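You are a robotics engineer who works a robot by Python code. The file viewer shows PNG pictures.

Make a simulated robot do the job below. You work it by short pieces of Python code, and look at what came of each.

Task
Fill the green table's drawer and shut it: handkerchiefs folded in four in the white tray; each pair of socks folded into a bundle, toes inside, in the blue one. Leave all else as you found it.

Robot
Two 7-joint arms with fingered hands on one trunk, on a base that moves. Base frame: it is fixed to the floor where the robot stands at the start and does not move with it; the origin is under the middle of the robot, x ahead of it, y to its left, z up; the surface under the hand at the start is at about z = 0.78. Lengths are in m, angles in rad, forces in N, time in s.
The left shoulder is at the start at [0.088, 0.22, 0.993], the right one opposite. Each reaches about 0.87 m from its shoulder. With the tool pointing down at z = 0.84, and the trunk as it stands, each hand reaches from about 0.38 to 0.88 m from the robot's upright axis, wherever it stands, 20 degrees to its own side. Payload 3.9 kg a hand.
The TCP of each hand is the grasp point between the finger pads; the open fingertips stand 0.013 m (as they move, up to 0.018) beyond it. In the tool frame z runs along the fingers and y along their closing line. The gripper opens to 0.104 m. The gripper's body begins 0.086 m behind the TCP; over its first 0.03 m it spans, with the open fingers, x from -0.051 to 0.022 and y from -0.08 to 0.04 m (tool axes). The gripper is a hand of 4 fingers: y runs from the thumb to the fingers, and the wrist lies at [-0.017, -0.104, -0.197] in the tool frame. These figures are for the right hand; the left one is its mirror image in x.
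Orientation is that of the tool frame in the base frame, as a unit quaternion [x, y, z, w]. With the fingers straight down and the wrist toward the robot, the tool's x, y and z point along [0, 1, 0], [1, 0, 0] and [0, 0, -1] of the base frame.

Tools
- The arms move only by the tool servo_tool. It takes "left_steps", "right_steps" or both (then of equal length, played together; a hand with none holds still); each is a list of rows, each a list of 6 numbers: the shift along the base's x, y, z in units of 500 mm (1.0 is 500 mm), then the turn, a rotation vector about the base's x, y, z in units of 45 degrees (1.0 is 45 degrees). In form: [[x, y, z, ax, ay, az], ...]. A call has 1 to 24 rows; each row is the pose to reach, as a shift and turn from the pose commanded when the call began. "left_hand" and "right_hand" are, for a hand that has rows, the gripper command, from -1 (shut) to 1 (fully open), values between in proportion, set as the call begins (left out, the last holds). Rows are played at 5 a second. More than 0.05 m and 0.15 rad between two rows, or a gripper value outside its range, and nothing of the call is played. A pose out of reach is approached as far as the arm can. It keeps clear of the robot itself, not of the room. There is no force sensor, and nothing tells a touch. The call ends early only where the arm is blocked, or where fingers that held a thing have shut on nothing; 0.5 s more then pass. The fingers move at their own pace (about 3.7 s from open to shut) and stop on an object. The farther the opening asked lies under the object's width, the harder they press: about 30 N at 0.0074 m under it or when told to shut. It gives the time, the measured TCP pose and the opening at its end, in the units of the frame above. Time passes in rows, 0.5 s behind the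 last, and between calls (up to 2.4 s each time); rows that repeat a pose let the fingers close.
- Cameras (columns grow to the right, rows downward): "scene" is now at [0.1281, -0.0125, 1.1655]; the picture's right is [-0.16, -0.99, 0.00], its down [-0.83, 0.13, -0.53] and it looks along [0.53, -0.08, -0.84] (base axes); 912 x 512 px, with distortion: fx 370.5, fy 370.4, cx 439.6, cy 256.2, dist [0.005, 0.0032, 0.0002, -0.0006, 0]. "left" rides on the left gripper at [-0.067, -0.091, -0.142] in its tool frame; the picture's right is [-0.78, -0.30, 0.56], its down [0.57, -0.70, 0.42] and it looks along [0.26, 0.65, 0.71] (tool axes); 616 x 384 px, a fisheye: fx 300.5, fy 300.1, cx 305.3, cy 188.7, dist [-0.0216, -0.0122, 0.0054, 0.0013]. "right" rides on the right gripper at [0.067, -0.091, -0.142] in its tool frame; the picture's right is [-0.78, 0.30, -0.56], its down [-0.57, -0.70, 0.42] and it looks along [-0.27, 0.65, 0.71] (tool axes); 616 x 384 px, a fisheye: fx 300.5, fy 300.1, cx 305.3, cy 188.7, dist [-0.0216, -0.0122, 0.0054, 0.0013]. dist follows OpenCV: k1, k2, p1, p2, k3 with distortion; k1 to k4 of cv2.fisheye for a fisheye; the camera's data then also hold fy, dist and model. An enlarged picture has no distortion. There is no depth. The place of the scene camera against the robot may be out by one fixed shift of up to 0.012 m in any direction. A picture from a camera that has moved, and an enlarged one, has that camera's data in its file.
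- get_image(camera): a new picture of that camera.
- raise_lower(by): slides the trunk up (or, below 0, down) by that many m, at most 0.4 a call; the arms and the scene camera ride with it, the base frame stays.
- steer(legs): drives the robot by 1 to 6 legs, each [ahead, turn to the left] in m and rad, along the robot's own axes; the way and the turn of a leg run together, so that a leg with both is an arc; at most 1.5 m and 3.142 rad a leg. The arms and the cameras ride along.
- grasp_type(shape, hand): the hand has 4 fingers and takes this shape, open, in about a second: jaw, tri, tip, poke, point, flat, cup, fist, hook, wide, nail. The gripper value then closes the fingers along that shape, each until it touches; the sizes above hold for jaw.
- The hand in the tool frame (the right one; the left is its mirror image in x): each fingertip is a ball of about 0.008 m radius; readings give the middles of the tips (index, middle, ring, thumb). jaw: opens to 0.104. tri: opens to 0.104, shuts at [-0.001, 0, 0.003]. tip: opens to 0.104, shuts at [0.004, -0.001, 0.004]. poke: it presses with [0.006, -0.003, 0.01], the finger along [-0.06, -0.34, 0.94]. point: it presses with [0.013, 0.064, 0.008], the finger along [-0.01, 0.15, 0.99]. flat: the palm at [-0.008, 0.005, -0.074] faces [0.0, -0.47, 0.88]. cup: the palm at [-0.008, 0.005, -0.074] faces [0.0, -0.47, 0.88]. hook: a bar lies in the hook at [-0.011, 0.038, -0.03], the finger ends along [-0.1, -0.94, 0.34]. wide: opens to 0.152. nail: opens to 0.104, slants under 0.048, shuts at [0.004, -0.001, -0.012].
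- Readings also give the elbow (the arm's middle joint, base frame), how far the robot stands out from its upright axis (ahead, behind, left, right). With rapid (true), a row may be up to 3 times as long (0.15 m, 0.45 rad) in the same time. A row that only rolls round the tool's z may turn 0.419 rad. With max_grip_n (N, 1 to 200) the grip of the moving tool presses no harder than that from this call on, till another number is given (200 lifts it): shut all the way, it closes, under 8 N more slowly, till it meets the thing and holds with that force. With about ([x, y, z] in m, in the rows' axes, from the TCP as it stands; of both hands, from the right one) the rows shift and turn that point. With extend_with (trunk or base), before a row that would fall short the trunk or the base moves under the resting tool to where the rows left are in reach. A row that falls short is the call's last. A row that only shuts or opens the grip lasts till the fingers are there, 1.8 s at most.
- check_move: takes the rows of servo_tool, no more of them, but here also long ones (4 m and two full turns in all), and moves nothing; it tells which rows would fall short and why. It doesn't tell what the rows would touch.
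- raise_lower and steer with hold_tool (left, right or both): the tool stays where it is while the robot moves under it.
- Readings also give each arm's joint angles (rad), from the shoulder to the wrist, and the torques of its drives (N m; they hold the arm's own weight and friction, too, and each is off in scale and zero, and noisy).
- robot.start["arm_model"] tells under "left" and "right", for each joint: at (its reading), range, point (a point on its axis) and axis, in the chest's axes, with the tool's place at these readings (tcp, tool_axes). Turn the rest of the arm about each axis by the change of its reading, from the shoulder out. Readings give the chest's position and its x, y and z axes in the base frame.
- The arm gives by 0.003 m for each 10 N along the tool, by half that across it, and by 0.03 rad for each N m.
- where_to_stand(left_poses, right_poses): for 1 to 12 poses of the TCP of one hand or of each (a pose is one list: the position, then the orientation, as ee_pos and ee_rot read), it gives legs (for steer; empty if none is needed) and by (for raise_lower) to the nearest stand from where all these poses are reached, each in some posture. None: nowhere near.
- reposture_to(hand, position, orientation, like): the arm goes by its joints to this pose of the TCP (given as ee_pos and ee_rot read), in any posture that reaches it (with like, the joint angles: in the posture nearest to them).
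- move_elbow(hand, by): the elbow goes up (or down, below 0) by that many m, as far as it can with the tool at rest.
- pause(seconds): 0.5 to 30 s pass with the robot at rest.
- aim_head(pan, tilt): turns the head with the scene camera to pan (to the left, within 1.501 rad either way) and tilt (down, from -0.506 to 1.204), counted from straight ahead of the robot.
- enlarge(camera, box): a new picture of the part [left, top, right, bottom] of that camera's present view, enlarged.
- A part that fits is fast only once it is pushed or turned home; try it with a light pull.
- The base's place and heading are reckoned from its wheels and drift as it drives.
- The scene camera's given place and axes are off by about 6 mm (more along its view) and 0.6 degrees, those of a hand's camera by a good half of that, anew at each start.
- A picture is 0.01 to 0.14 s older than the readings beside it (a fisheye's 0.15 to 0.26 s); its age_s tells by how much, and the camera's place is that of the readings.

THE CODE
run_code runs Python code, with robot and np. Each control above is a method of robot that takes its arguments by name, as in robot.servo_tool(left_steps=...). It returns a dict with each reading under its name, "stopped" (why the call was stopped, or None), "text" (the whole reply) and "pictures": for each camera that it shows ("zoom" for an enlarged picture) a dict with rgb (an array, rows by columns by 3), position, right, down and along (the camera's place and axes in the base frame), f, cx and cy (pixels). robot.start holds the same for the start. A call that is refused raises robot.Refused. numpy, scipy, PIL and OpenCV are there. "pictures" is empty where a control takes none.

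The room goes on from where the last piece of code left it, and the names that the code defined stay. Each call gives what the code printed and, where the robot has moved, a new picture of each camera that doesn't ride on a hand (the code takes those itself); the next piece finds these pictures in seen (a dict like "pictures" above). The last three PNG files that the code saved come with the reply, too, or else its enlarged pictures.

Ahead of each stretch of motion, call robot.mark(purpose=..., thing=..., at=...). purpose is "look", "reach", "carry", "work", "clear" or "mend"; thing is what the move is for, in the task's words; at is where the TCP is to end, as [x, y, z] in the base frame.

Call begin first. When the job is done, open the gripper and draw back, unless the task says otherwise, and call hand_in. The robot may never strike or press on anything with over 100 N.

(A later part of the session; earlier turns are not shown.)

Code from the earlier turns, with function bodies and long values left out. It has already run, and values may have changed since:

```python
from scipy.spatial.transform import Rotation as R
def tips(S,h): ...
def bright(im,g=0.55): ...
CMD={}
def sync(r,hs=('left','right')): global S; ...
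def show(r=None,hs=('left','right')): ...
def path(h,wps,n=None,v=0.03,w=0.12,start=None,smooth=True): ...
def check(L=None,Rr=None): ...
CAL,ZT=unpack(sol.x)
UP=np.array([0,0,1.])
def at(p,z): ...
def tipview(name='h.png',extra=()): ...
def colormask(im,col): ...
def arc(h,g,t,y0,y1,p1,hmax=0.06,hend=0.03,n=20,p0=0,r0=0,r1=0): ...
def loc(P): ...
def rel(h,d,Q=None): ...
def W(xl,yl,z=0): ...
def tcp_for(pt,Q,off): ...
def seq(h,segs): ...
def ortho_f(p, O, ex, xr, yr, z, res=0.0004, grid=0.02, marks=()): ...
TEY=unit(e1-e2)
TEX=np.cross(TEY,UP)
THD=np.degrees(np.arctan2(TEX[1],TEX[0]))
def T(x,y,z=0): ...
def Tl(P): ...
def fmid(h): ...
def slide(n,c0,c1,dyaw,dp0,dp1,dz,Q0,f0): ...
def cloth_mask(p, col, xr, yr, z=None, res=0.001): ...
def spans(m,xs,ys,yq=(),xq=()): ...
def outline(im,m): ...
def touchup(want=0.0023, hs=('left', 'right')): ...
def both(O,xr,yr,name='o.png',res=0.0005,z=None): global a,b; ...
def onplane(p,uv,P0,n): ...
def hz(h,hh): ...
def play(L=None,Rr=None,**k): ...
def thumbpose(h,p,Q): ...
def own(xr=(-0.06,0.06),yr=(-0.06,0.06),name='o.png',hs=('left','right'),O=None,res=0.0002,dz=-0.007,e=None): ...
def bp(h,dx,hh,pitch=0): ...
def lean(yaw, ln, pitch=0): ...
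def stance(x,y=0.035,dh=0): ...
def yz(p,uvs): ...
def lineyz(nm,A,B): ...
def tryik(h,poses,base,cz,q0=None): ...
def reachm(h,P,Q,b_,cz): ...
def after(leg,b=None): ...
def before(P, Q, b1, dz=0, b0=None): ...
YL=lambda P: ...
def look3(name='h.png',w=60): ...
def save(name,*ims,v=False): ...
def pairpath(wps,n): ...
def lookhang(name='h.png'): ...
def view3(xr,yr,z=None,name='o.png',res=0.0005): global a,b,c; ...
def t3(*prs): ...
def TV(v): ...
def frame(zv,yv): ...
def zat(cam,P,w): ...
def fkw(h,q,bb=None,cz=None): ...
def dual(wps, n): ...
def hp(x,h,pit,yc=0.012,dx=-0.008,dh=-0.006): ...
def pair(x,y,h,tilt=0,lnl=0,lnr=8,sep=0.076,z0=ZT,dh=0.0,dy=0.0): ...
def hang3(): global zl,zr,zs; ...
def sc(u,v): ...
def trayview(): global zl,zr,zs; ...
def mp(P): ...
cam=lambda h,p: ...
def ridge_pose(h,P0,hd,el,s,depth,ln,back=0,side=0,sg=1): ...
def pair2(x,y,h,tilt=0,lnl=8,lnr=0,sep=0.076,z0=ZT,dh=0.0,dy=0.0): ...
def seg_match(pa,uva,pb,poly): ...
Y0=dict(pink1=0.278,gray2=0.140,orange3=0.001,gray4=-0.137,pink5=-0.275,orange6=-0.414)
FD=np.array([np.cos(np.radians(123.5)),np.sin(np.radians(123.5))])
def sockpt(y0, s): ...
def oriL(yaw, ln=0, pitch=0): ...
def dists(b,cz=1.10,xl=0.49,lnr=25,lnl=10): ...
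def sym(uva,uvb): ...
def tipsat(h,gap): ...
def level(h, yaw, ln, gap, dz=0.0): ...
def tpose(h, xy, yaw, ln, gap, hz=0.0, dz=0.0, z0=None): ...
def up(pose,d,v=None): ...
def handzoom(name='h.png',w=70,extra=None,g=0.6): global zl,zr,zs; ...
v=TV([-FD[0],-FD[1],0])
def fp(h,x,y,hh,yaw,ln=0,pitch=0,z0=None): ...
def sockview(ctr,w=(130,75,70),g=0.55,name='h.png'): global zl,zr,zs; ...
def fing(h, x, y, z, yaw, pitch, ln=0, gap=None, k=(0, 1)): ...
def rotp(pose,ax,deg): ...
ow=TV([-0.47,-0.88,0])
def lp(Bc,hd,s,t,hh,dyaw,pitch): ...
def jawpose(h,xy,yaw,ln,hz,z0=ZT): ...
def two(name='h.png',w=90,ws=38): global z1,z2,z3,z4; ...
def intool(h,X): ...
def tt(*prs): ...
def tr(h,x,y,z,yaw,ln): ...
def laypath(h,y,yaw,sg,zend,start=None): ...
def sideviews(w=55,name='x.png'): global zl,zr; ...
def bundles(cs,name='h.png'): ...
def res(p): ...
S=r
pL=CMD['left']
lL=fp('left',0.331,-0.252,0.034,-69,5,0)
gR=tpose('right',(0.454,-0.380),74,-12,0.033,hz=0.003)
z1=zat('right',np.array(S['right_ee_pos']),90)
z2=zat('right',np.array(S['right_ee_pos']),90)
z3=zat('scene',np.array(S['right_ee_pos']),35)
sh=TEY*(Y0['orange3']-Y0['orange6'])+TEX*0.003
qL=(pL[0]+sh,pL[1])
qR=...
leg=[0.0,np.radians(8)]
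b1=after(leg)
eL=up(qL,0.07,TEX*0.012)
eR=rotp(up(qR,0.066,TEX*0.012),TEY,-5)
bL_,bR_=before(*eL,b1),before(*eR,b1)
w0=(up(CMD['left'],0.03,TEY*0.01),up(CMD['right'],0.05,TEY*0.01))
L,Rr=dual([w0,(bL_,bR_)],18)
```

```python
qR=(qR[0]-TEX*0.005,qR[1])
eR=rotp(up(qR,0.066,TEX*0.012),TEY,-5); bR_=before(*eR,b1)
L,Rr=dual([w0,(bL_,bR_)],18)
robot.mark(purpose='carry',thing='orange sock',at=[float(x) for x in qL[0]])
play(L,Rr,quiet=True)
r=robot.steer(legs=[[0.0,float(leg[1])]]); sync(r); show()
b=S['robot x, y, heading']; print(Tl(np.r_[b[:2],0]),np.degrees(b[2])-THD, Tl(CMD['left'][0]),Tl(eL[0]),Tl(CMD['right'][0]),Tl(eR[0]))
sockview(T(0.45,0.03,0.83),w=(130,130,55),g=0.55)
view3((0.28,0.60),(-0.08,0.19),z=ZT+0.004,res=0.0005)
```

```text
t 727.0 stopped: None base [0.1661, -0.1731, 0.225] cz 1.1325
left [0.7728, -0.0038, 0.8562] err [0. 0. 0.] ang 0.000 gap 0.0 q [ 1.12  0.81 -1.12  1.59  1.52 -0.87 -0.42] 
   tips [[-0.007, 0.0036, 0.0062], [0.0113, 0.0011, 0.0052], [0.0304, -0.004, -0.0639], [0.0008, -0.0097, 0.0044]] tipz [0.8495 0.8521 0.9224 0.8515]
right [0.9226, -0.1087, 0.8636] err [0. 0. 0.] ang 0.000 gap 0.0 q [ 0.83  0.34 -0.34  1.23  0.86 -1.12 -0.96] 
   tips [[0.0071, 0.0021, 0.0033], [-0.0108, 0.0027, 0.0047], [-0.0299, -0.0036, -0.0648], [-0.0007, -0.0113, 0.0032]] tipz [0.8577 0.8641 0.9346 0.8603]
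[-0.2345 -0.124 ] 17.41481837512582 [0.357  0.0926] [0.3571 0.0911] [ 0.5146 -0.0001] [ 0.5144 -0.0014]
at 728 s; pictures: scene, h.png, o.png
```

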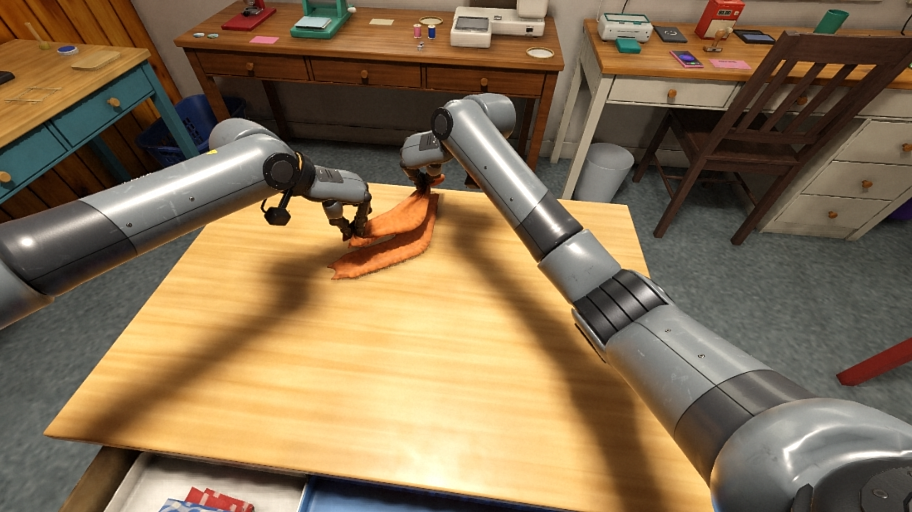

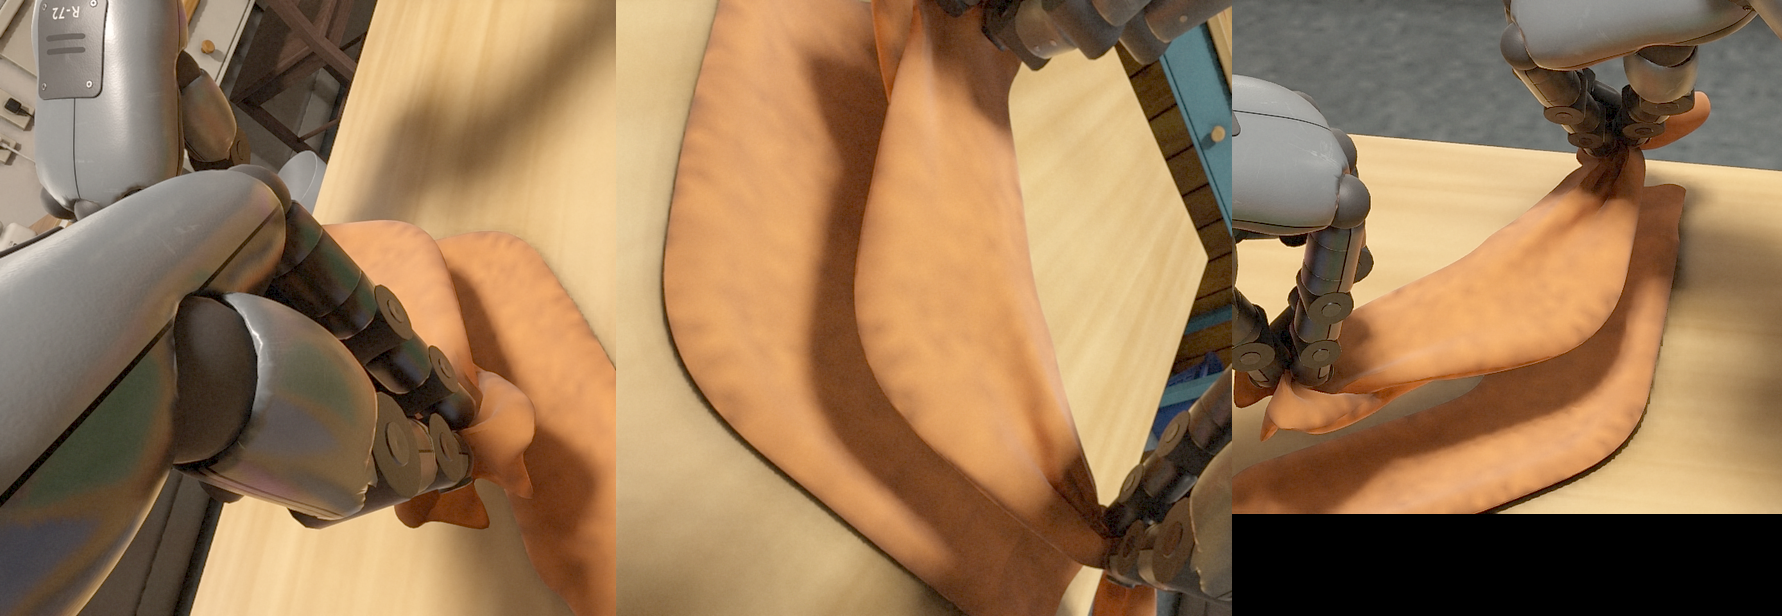

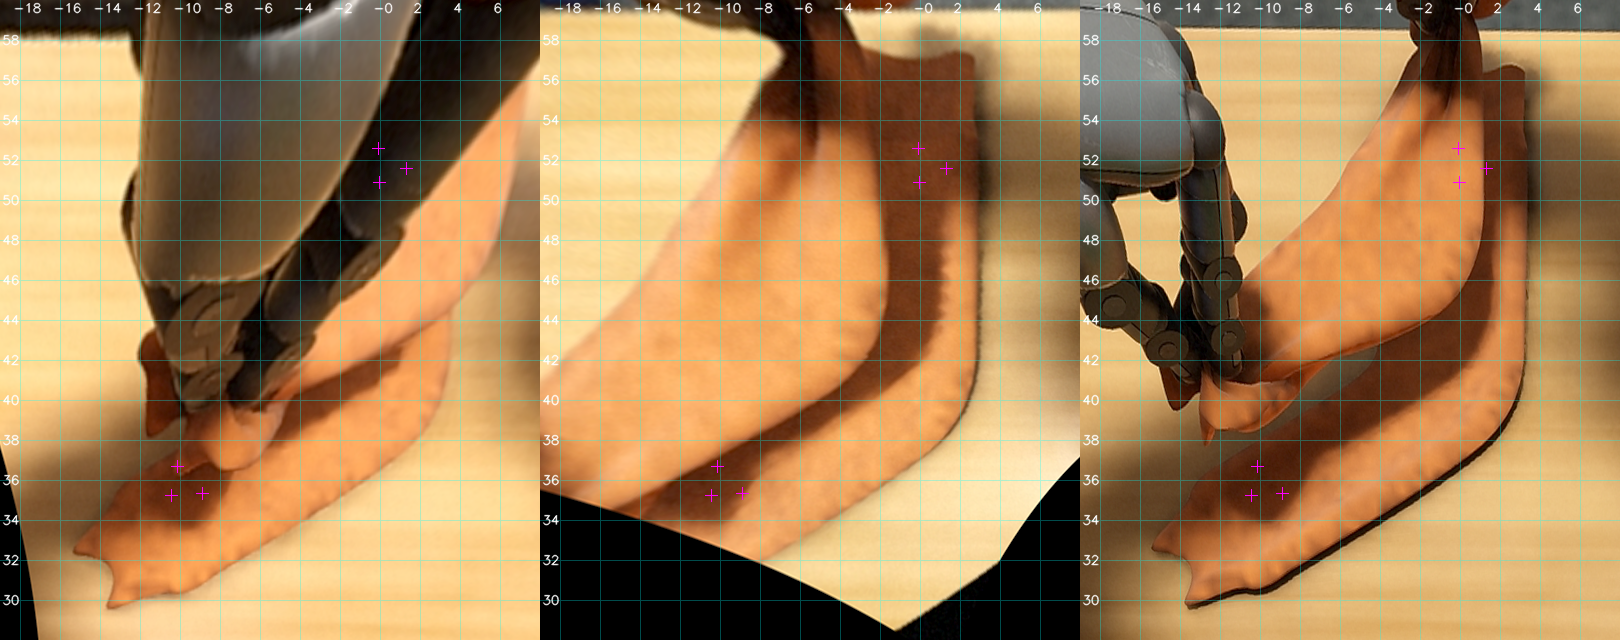

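```python
w1=(up(qL,0.036,ow*0.009+TEX*0.002),rotp(up(qR,0.032,ow*0.008+TEX*0.002),TEY,-3))
w2=(up(qL,0.011,ow*0.002-v*0.002),up(qR,0.007,ow*0.001))
L,Rr=dual([w1,w2],9)
robot.mark(purpose='carry',thing='orange sock',at=[float(x) for x in w2[0][0]])
play(L,Rr)
robot.mark(purpose='clear',thing='orange sock',at=[float(x) for x in w2[0][0]-v*0.015+UP*0.02])
L=[(w2[0][0]-v*d+UP*u,w2[0][1]) for d,u in zip((0.005,0.008,0.011,0.014,0.015,0.015,0.015,0.015,0.015,0.015),(0,0,0,0,0,0,0.002,0.008,0.016,0.02))]
Rr=[(w2[1][0]+UP*u,w2[1][1]) for u in (0,0,0,0,0,0,0.003,0.012,0.025,0.04)]
play(L,Rr,gl=0.044,gr=0.045)
handzoom(w=130)
view3((0.28,0.60),(-0.08,0.19),z=ZT+0.006,res=0.0005)
```

```text
t 731.1 stopped: None base [0.1661, -0.1731, 0.225] cz 1.1323
left [0.7586, -0.0053, 0.797] err [-0.1 -1.   0.1] ang 0.002 gap 0.0 q [ 1.03  0.78 -1.16  1.57  1.46 -0.79 -0.44] 
   tips [[-0.007, 0.0036, 0.0062], [0.0113, 0.0011, 0.0052], [0.0304, -0.004, -0.0639], [0.0008, -0.0097, 0.0044]] tipz [0.7903 0.7928 0.8631 0.7924]
right [0.91, -0.1103, 0.8045] err [ 0.2 -0.5  0. ] ang 0.004 gap 0.0 q [ 0.8   0.31 -0.35  1.13  0.9  -1.08 -1.01] 
   tips [[0.0071, 0.0021, 0.0033], [-0.0108, 0.0027, 0.0047], [-0.0299, -0.0036, -0.0648], [-0.0007, -0.0113, 0.0032]] tipz [0.7991 0.804  0.8753 0.8011]
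t 733.6 stopped: None base [0.1661, -0.1731, 0.225] cz 1.1323
left [0.7511, 0.008, 0.8178] err [-0.4 -0.8  0.9] ang 0.004 gap 0.0446 q [ 1.03  0.84 -1.13  1.64  1.48 -0.82 -0.44] 
   tips [[-0.0105, 0.0304, 0.0037], [0.011, 0.0297, 0.0033], [0.0302, -0.0076, -0.0544], [0.0001, -0.0312, 0.0036]] tipz [0.8143 0.8165 0.8743 0.8132]
right [0.9097, -0.1102, 0.8445] err [-0.1 -0.4  0. ] ang 0.004 gap 0.0457 q [ 0.83  0.34 -0.34  1.2   0.9  -1.16 -0.95] 
   tips [[0.0101, 0.03, 0.0036], [-0.0104, 0.0309, 0.0036], [-0.0299, -0.0075, -0.0536], [0.0005, -0.0321, 0.0035]] tipz [0.8393 0.8464 0.9046 0.8393]
at 734 s; pictures: scene, h.png, o.png
```

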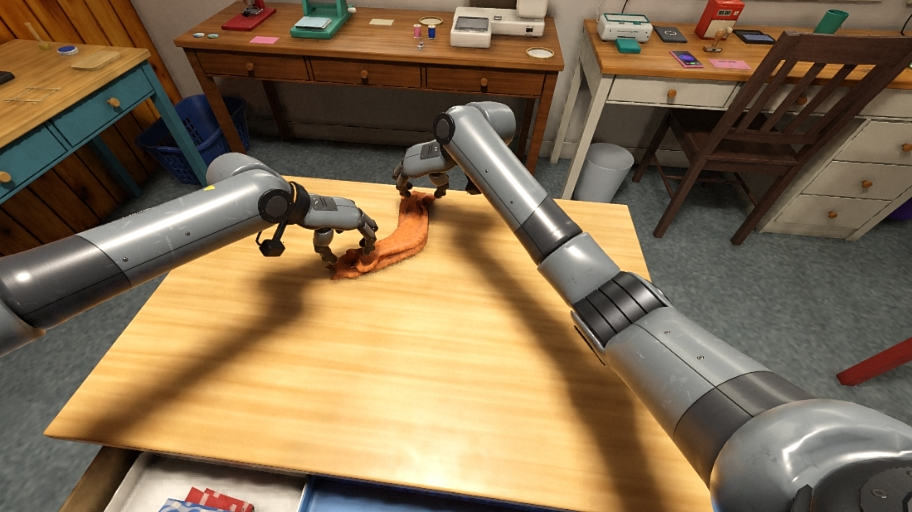

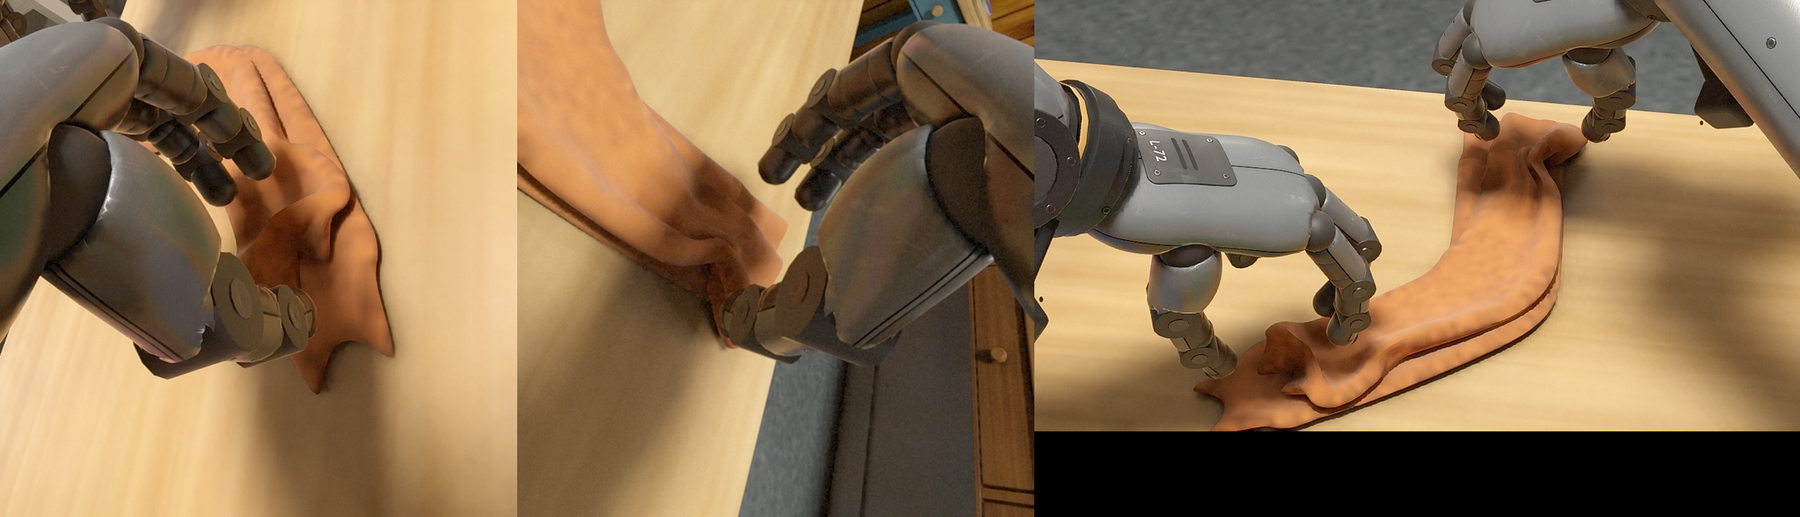

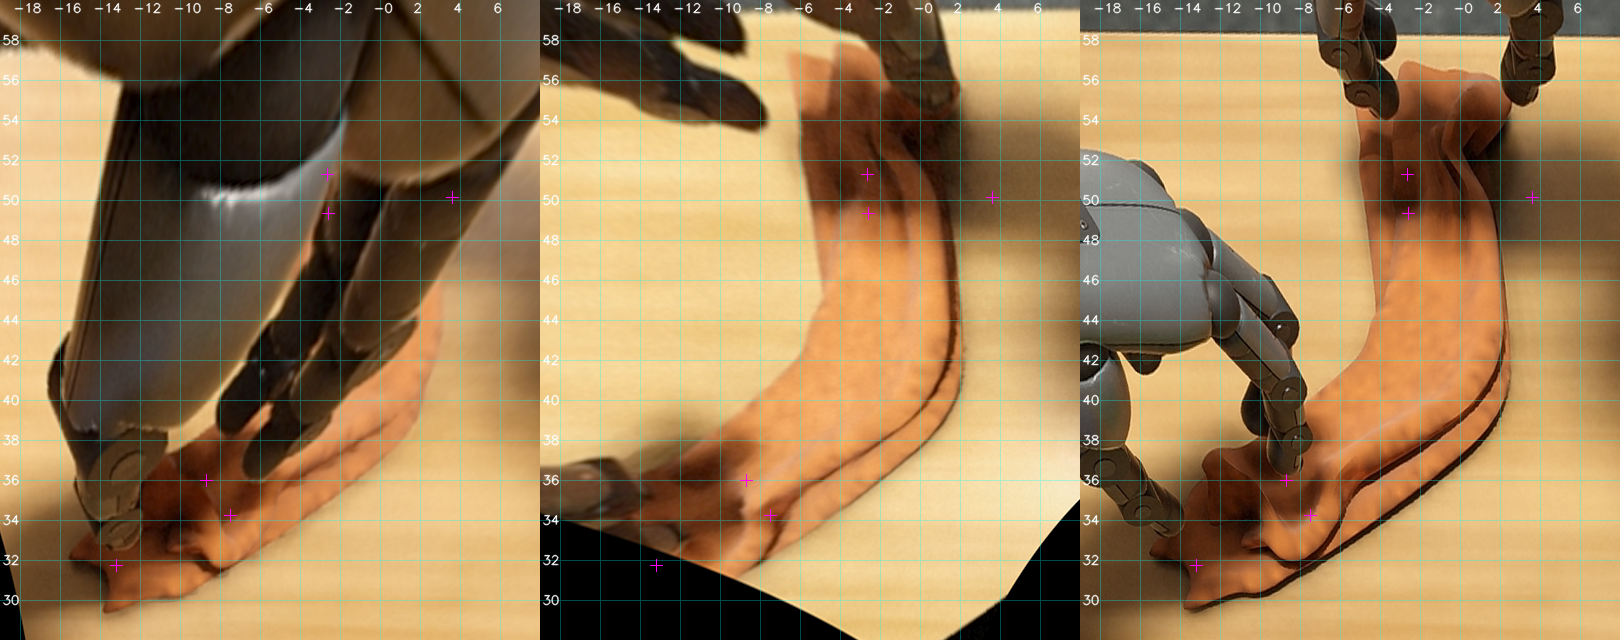

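```python
tp=tips(S,'left')[[0,1,3]]+CAL['left'][6:9]; c=(Tl(tp[:2].mean(0))+Tl(tp[2]))/2; print(c)
gL=tpose('left',c-FD*0.003+[0.001,0.0],-56.5,3,0.0455,hz=-0.0025,dz=0.002)
PR,QR=CMD['right']
side=(T(0.30,-0.235,0.90),oriL(68,-10,10))
Rr=path('right',[(PR+UP*0.035-TEX*0.02-TEY*0.04,QR),side],n=13)
L=path('left',[gL],n=6); L=L+[L[-1]]*7
check(L,Rr)
robot.mark(purpose='reach',thing='orange socks',at=[float(x) for x in gL[0]])
play(L,Rr)
handzoom(w=100,extra=np.array(S['left_ee_pos']))
```

```text
[0.3344 0.1065]
every row is in reach
left fingertips at the last pose, as now bent (base frame): [[0.759, -0.026, 0.784], [0.778, -0.016, 0.785], [0.772, 0.027, 0.842], [0.739, 0.032, 0.782]]
right fingertips at the last pose, as now bent (base frame): [[0.695, -0.295, 0.899], [0.714, -0.303, 0.903], [0.701, -0.35, 0.956], [0.678, -0.355, 0.891]]
t 736.7 stopped: None base [0.1662, -0.1731, 0.225] cz 1.1331
left [0.7536, 0.0039, 0.7901] err [ 0.5 -1.8  3.9] ang 0.004 gap 0.0425 q [ 1.01  0.79 -1.15  1.56  1.53 -0.78 -0.51] 
   tips [[-0.009, 0.0295, 0.0049], [0.011, 0.0297, 0.0033], [0.0302, -0.0076, -0.0544], [-0.0006, -0.0293, 0.0031]] tipz [0.7863 0.789  0.8456 0.7854]
right [0.6901, -0.3264, 0.9] err [-0.  -0.5  0. ] ang 0.006 gap 0.0457 q [-0.04  0.51  0.21  2.35  1.02 -1.5  -0.56] 
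   tips [[0.0101, 0.03, 0.0036], [-0.0104, 0.0309, 0.0036], [-0.0299, -0.0075, -0.0536], [0.0005, -0.0321, 0.0035]] tipz [0.9    0.9038 0.9558 0.8909]
at 737 s; pictures: scene, h.png
```

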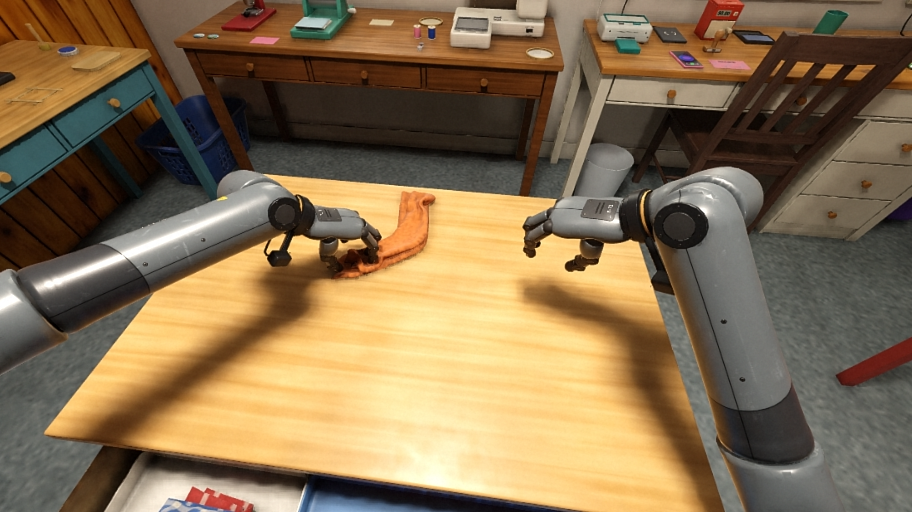

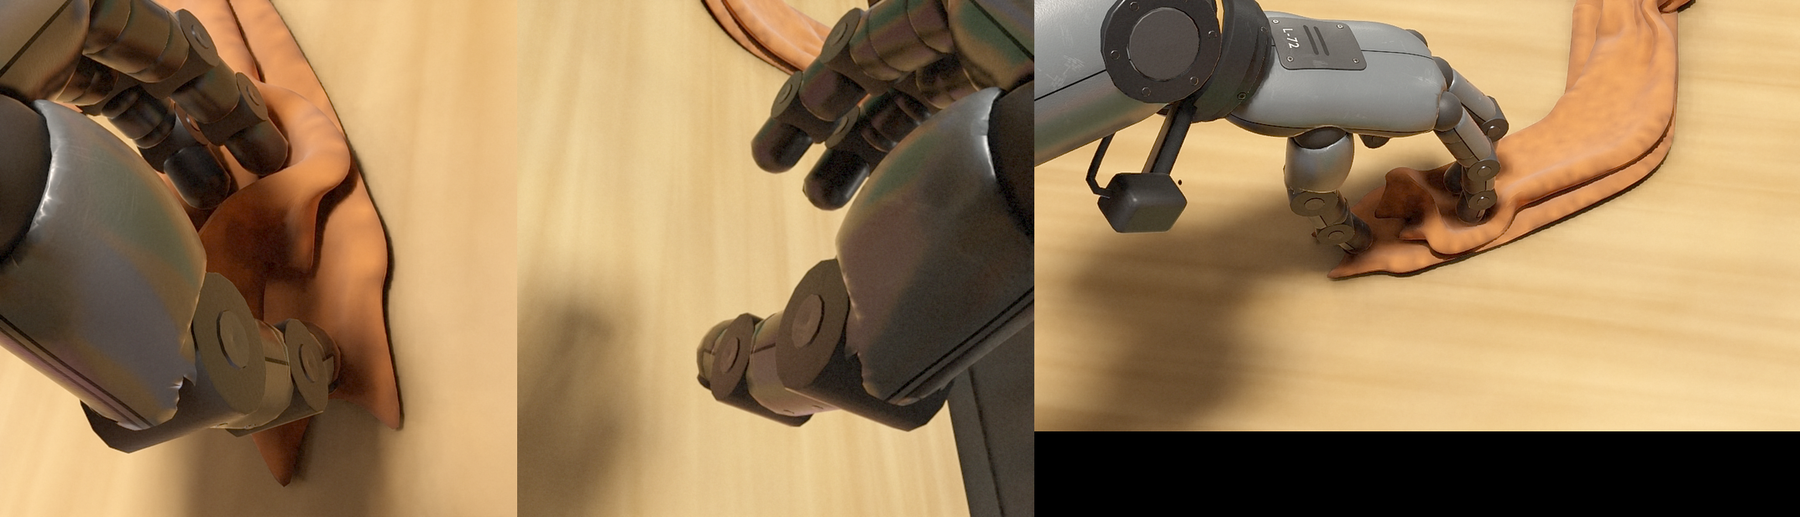

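```python
L=[(gL[0]+v*d,gL[1]) for d in (0.005,0.008,0.011,0.014,0.016,0.017,0.017,0.017,0.017,0.017)]
robot.mark(purpose='work',thing='orange socks',at=[float(x) for x in L[-1][0]+UP*0.05])
play(L,None,gl=0.0)
pL=CMD['left']
play(path('left',[up(pL,0.05,v*0.008-TEX*0.01)],n=5),None)
sockview(np.array(S['left_ee_pos'])-[0,0,0.02],w=(110,45,45),g=0.6)
```

```text
t 739.2 stopped: None base [0.1661, -0.1731, 0.225] cz 1.1331
left [0.7623, -0.0114, 0.7905] err [ 0.9 -2.2  4.3] ang 0.002 gap 0.0 q [ 1.03  0.74 -1.15  1.52  1.52 -0.78 -0.5 ] 
   tips [[-0.0069, 0.0049, 0.0038], [0.0107, 0.0041, 0.004], [0.0299, -0.0068, -0.0564], [0.0007, -0.0094, 0.0043]] tipz [0.7866 0.7873 0.8479 0.7857]
t 740.7 stopped: None base [0.1661, -0.1731, 0.225] cz 1.1329
left [0.7553, -0.0167, 0.8365] err [ 0.  -1.3  0.3] ang 0.005 gap 0.0 q [ 1.07  0.8  -1.12  1.63  1.51 -0.84 -0.4 ] 
   tips [[-0.0075, 0.006, 0.004], [0.0112, 0.0052, 0.0053], [0.0298, -0.0053, -0.0646], [0.0007, -0.0092, 0.0033]] tipz [0.8324 0.8321 0.9022 0.8328]
at 741 s; pictures: scene, h.png
```

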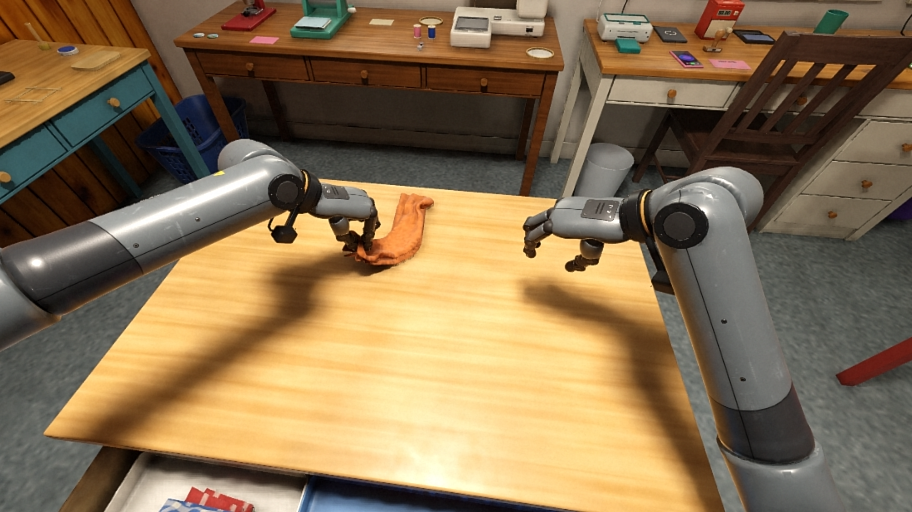

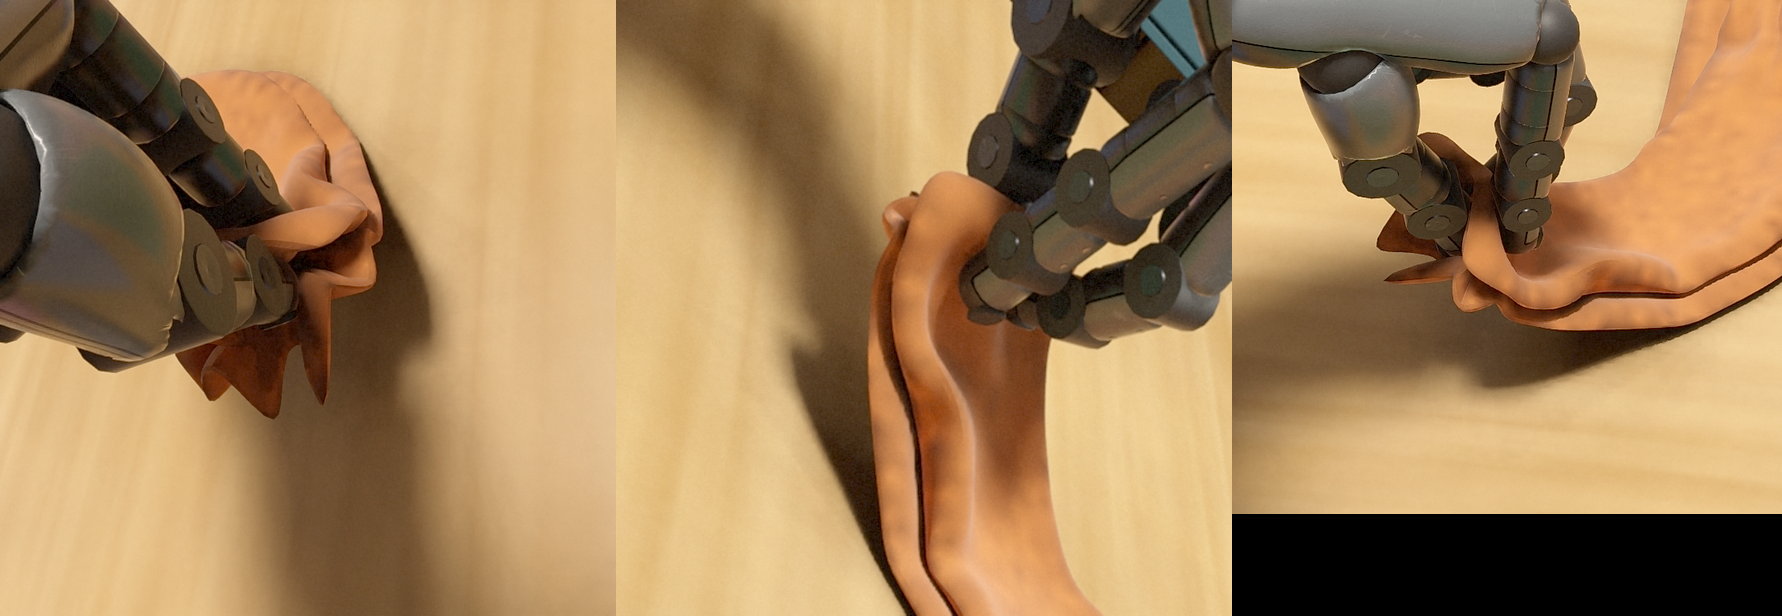

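```python
print(Tl(CMD['left'][0]))
L=path('left',[fp('left',0.28,0.06,0.085,-48,2,-3),fp('left',0.19,0.04,0.092,-43,0,-10),fp('left',0.105,0.03,0.094,-42,0,-14)],n=13)
check(L,None)
robot.mark(purpose='carry',thing='orange socks',at=[float(x) for x in L[-1][0]])
play(L,None)
sockview(T(0.19,0.01,0.81),w=(130,90,75),g=0.6)
view3((0.05,0.37),(-0.09,0.13),z=ZT+0.005,res=0.00055)
```

```text
[0.3404 0.0797]
every row is in reach
left fingertips at the last pose, as now bent (base frame): [[0.515, -0.059, 0.866], [0.527, -0.046, 0.866], [0.546, -0.038, 0.936], [0.511, -0.043, 0.87]]
t 744.3 stopped: None base [0.1661, -0.1731, 0.225] cz 1.1316
left [0.5171, -0.0511, 0.872] err [ 0.5 -1.5  0.4] ang 0.001 gap 0.0 q [ 0.94  1.09 -1.14  2.51  1.06 -1.24  0.56] 
   tips [[-0.0064, 0.0048, 0.0042], [0.0103, 0.0036, 0.0037], [0.0298, -0.0053, -0.0646], [0.0009, -0.01, 0.0046]] tipz [0.8668 0.8675 0.936  0.87  ]
at 745 s; pictures: scene, h.png, o.png
```

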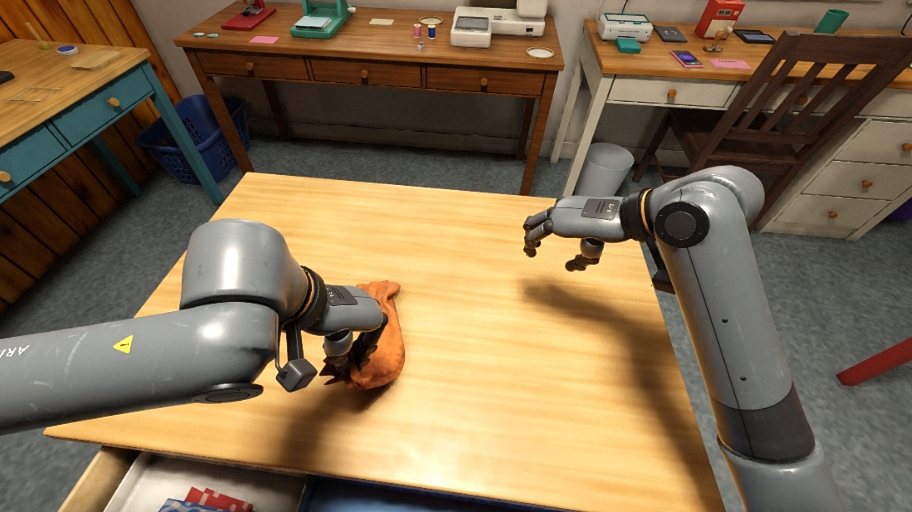

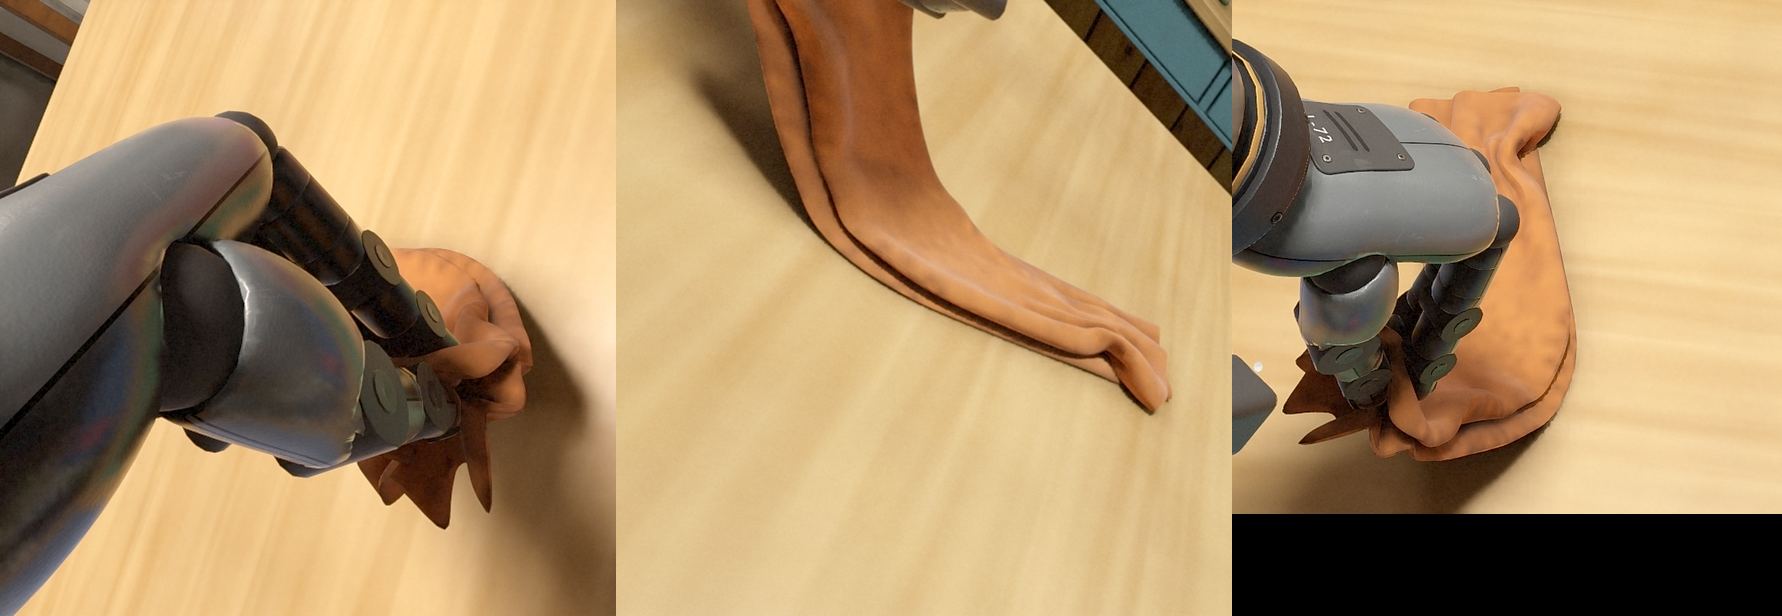

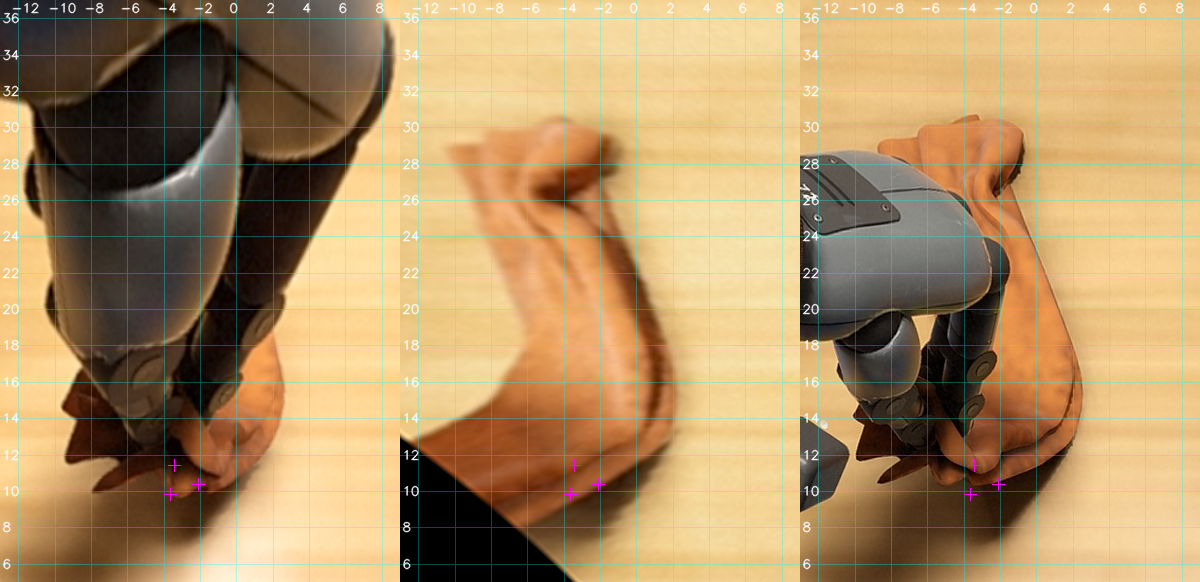

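```python
Bc=(0.150,0.004); hd=22
L=path('left',[lp(Bc,hd,0.0,0.016,0.098,-32,-14),lp(Bc,hd,0.045,0.0,0.073,-14,-18),lp(Bc,hd,0.077,-0.006,0.030,-3,-22)],n=14)
check(L,None)
robot.mark(purpose='work',thing='orange socks',at=[float(x) for x in L[-1][0]])
play(L,None)
sockview(T(0.215,0.03,0.795),w=(120,65,65),g=0.6)
view3((0.09,0.35),(-0.08,0.14),z=ZT+0.008,res=0.0005)
```

```text
every row is in reach
left fingertips at the last pose, as now bent (base frame): [[0.639, -0.069, 0.801], [0.634, -0.051, 0.803], [0.646, -0.029, 0.87], [0.624, -0.064, 0.808]]
t 747.8 stopped: None base [0.1661, -0.1731, 0.225] cz 1.1325
left [0.6345, -0.0627, 0.8081] err [-0.2 -1.1  0.5] ang 0.004 gap 0.0 q [ 0.96  0.66 -1.18  1.96  0.87 -1.56  1.43] 
   tips [[-0.0064, 0.0048, 0.0042], [0.011, 0.0053, 0.0039], [0.0298, -0.0053, -0.0646], [0.0022, -0.0102, 0.0042]] tipz [0.8024 0.8025 0.8699 0.8081]
at 748 s; pictures: scene, h.png, o.png
```

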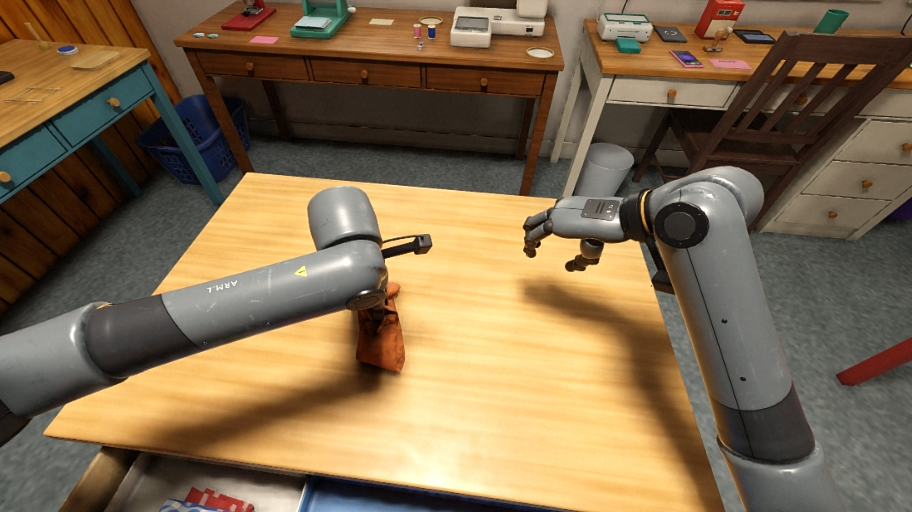

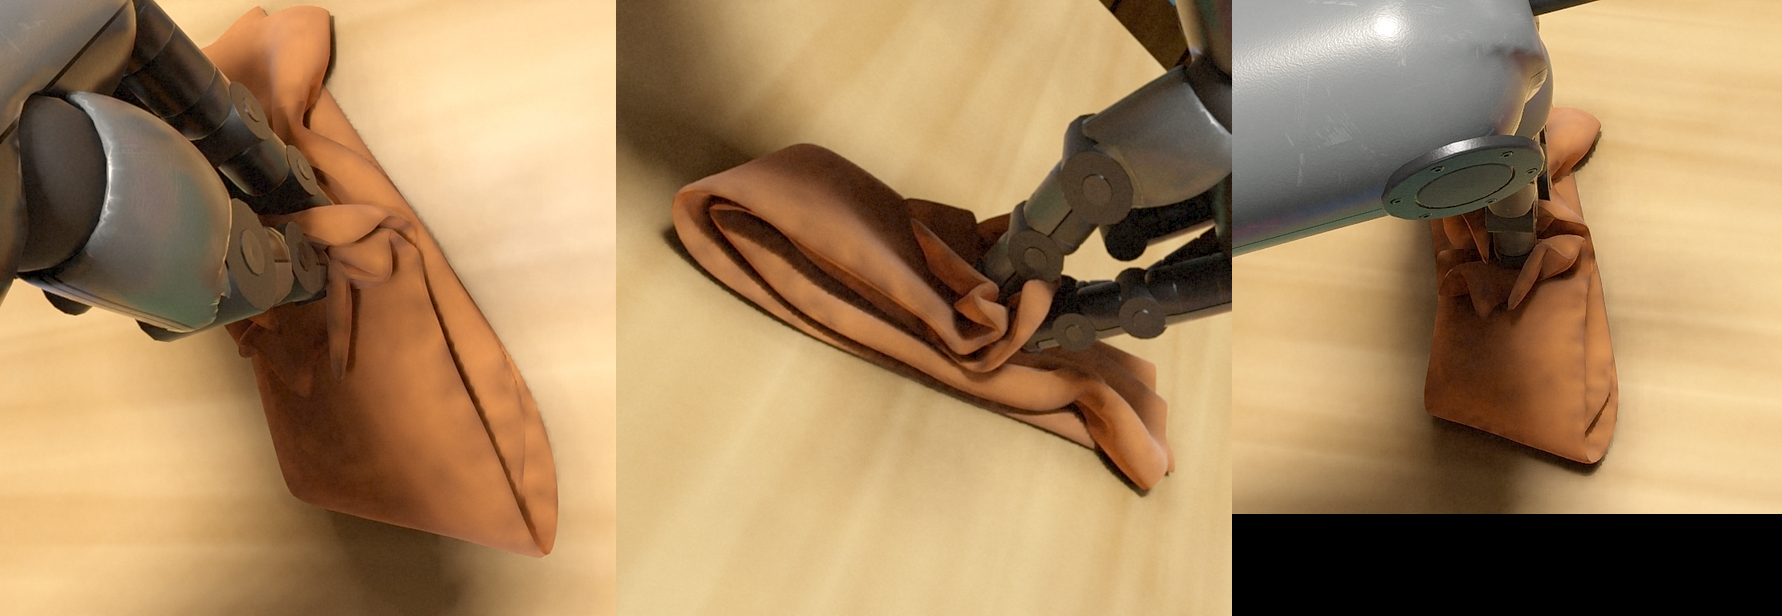

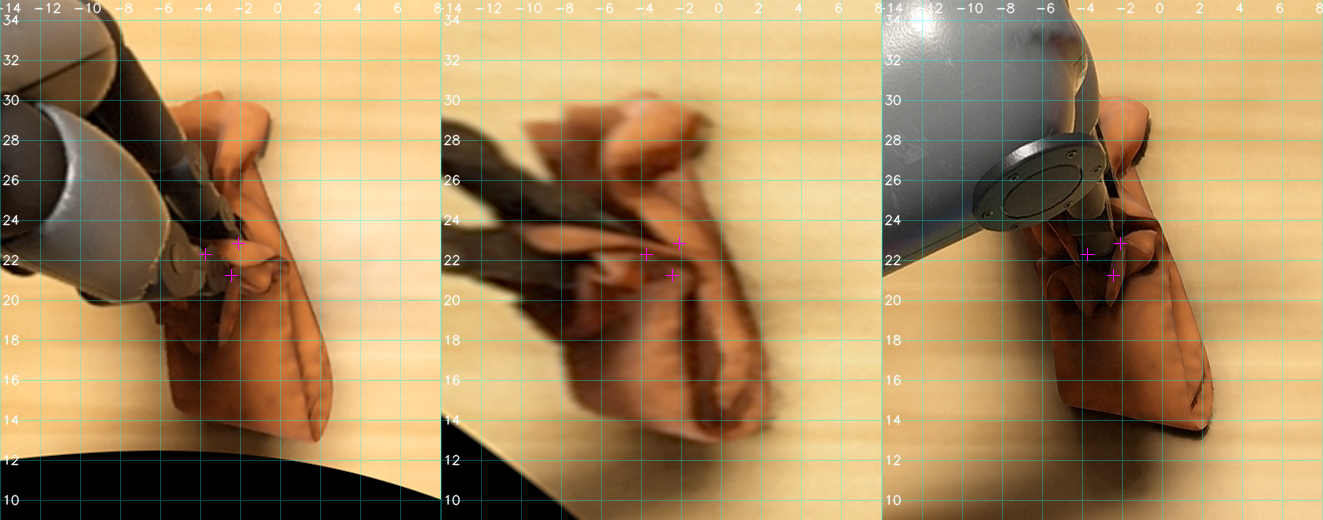

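```python
p1=lp(Bc,hd,0.078,-0.007,0.028,-4,-22)
e=TV([np.cos(np.radians(hd)),np.sin(np.radians(hd)),0])
robot.mark(purpose='clear',thing='orange socks',at=[float(x) for x in T(0.152,0.013,ZT+0.068)])
L=[(p1[0]+UP*u+e*d,p1[1]) for u,d in ((0,0.001),(0,0.004),(0.001,0.009),(0.002,0.016),(0.005,0.023),(0.013,0.028))]
L+=path('left',[lp(Bc,hd,0.096,-0.007,0.066,-8,-14),fp('left',0.152,0.013,0.068,-8,0,-4)],n=9,start=L[-1])
play(L,None,gl=0.038)
sockview(T(0.215,0.03,0.795),w=(120,65,65),g=0.6)
view3((0.09,0.35),(-0.08,0.14),z=ZT+0.010,res=0.0005)
```

```text
t 751.3 stopped: None base [0.1661, -0.1731, 0.225] cz 1.1329
left [0.5624, -0.0713, 0.8462] err [ 0.3 -1.1  0.6] ang 0.003 gap 0.0385 q [ 0.87  0.93 -1.29  2.43  0.5  -1.36  1.25] 
   tips [[-0.0093, 0.0274, 0.0035], [0.0118, 0.0269, 0.0034], [0.03, -0.0069, -0.0539], [-0.0006, -0.0277, 0.0028]] tipz [0.8408 0.841  0.9005 0.8453]
at 751 s; pictures: scene, h.png, o.png
```

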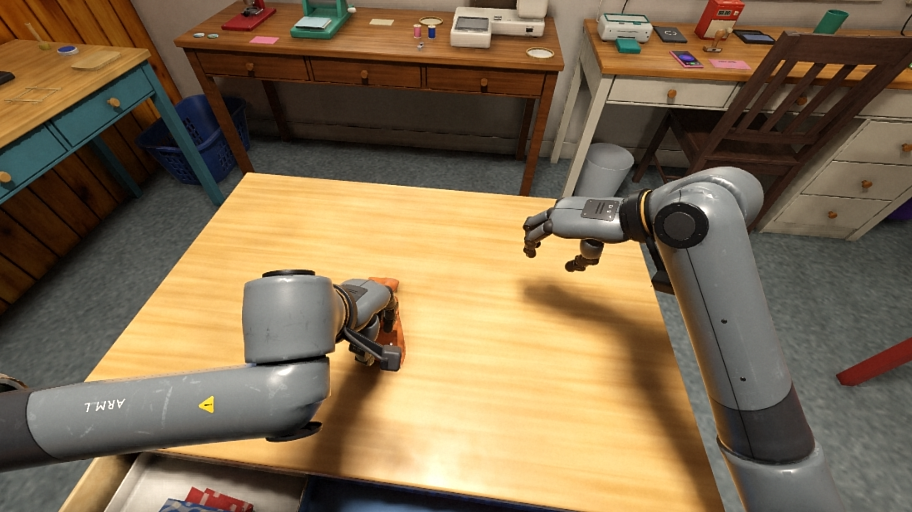

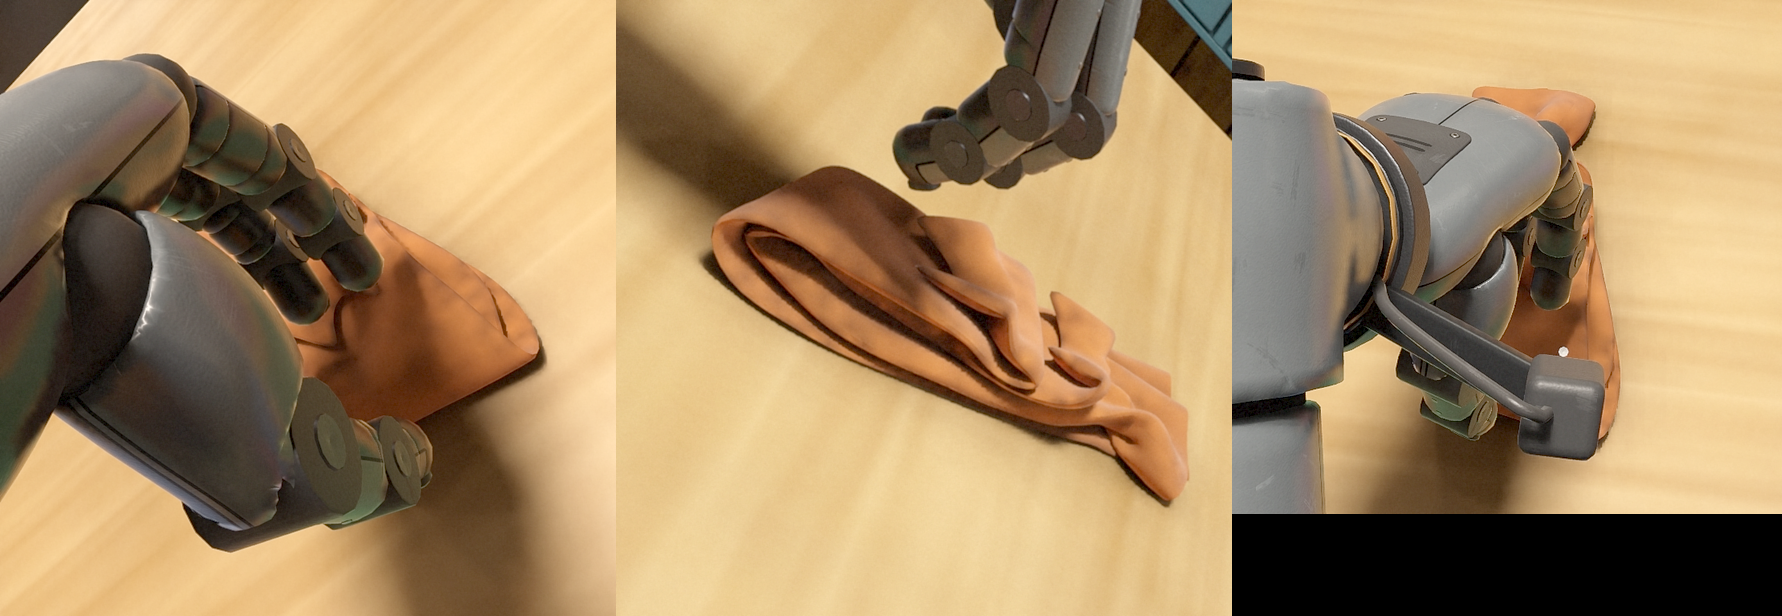

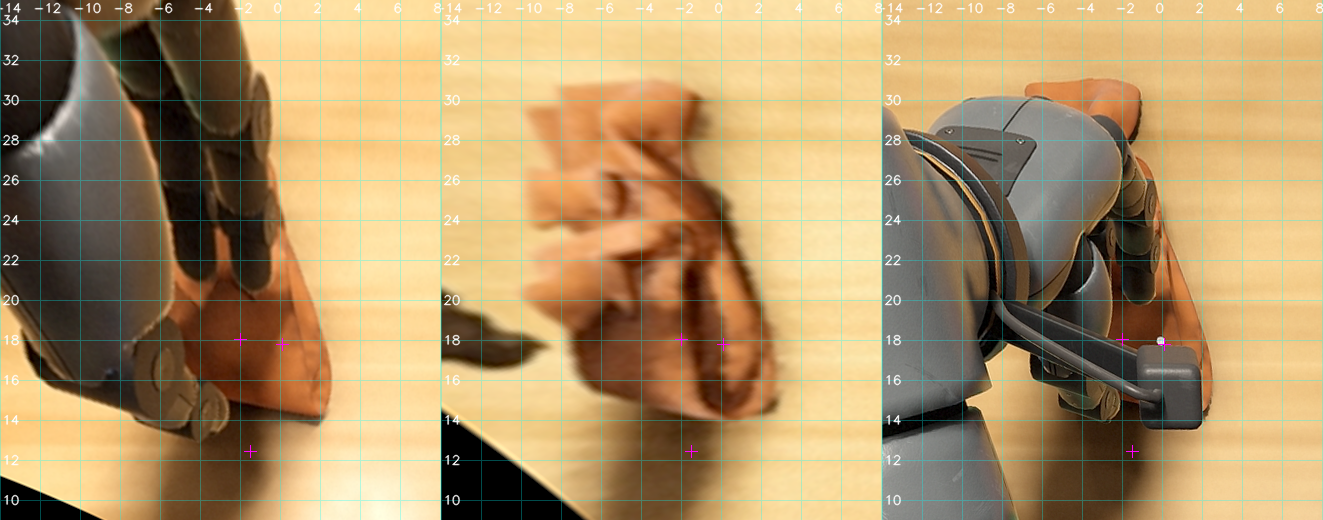

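```python
import inspect
show()
```

```text
t 751.3 stopped: None base [0.1661, -0.1731, 0.225] cz 1.1329
left [0.5624, -0.0713, 0.8462] err [ 0.3 -1.1  0.6] ang 0.003 gap 0.0385 q [ 0.87  0.93 -1.29  2.43  0.5  -1.36  1.25] 
   tips [[-0.0093, 0.0274, 0.0035], [0.0118, 0.0269, 0.0034], [0.03, -0.0069, -0.0539], [-0.0006, -0.0277, 0.0028]] tipz [0.8408 0.841  0.9005 0.8453]
right [0.6904, -0.3267, 0.8992] err [ 0.3 -0.8 -0.8] ang 0.003 gap 0.0457 q [-0.04  0.51  0.21  2.35  1.03 -1.5  -0.56] 
   tips [[0.0101, 0.03, 0.0036], [-0.0104, 0.0309, 0.0036], [-0.0299, -0.0075, -0.0536], [0.0005, -0.0321, 0.0035]] tipz [0.8991 0.9028 0.9551 0.8902]
at 751 s; pictures: none, as the robot has not moved
```

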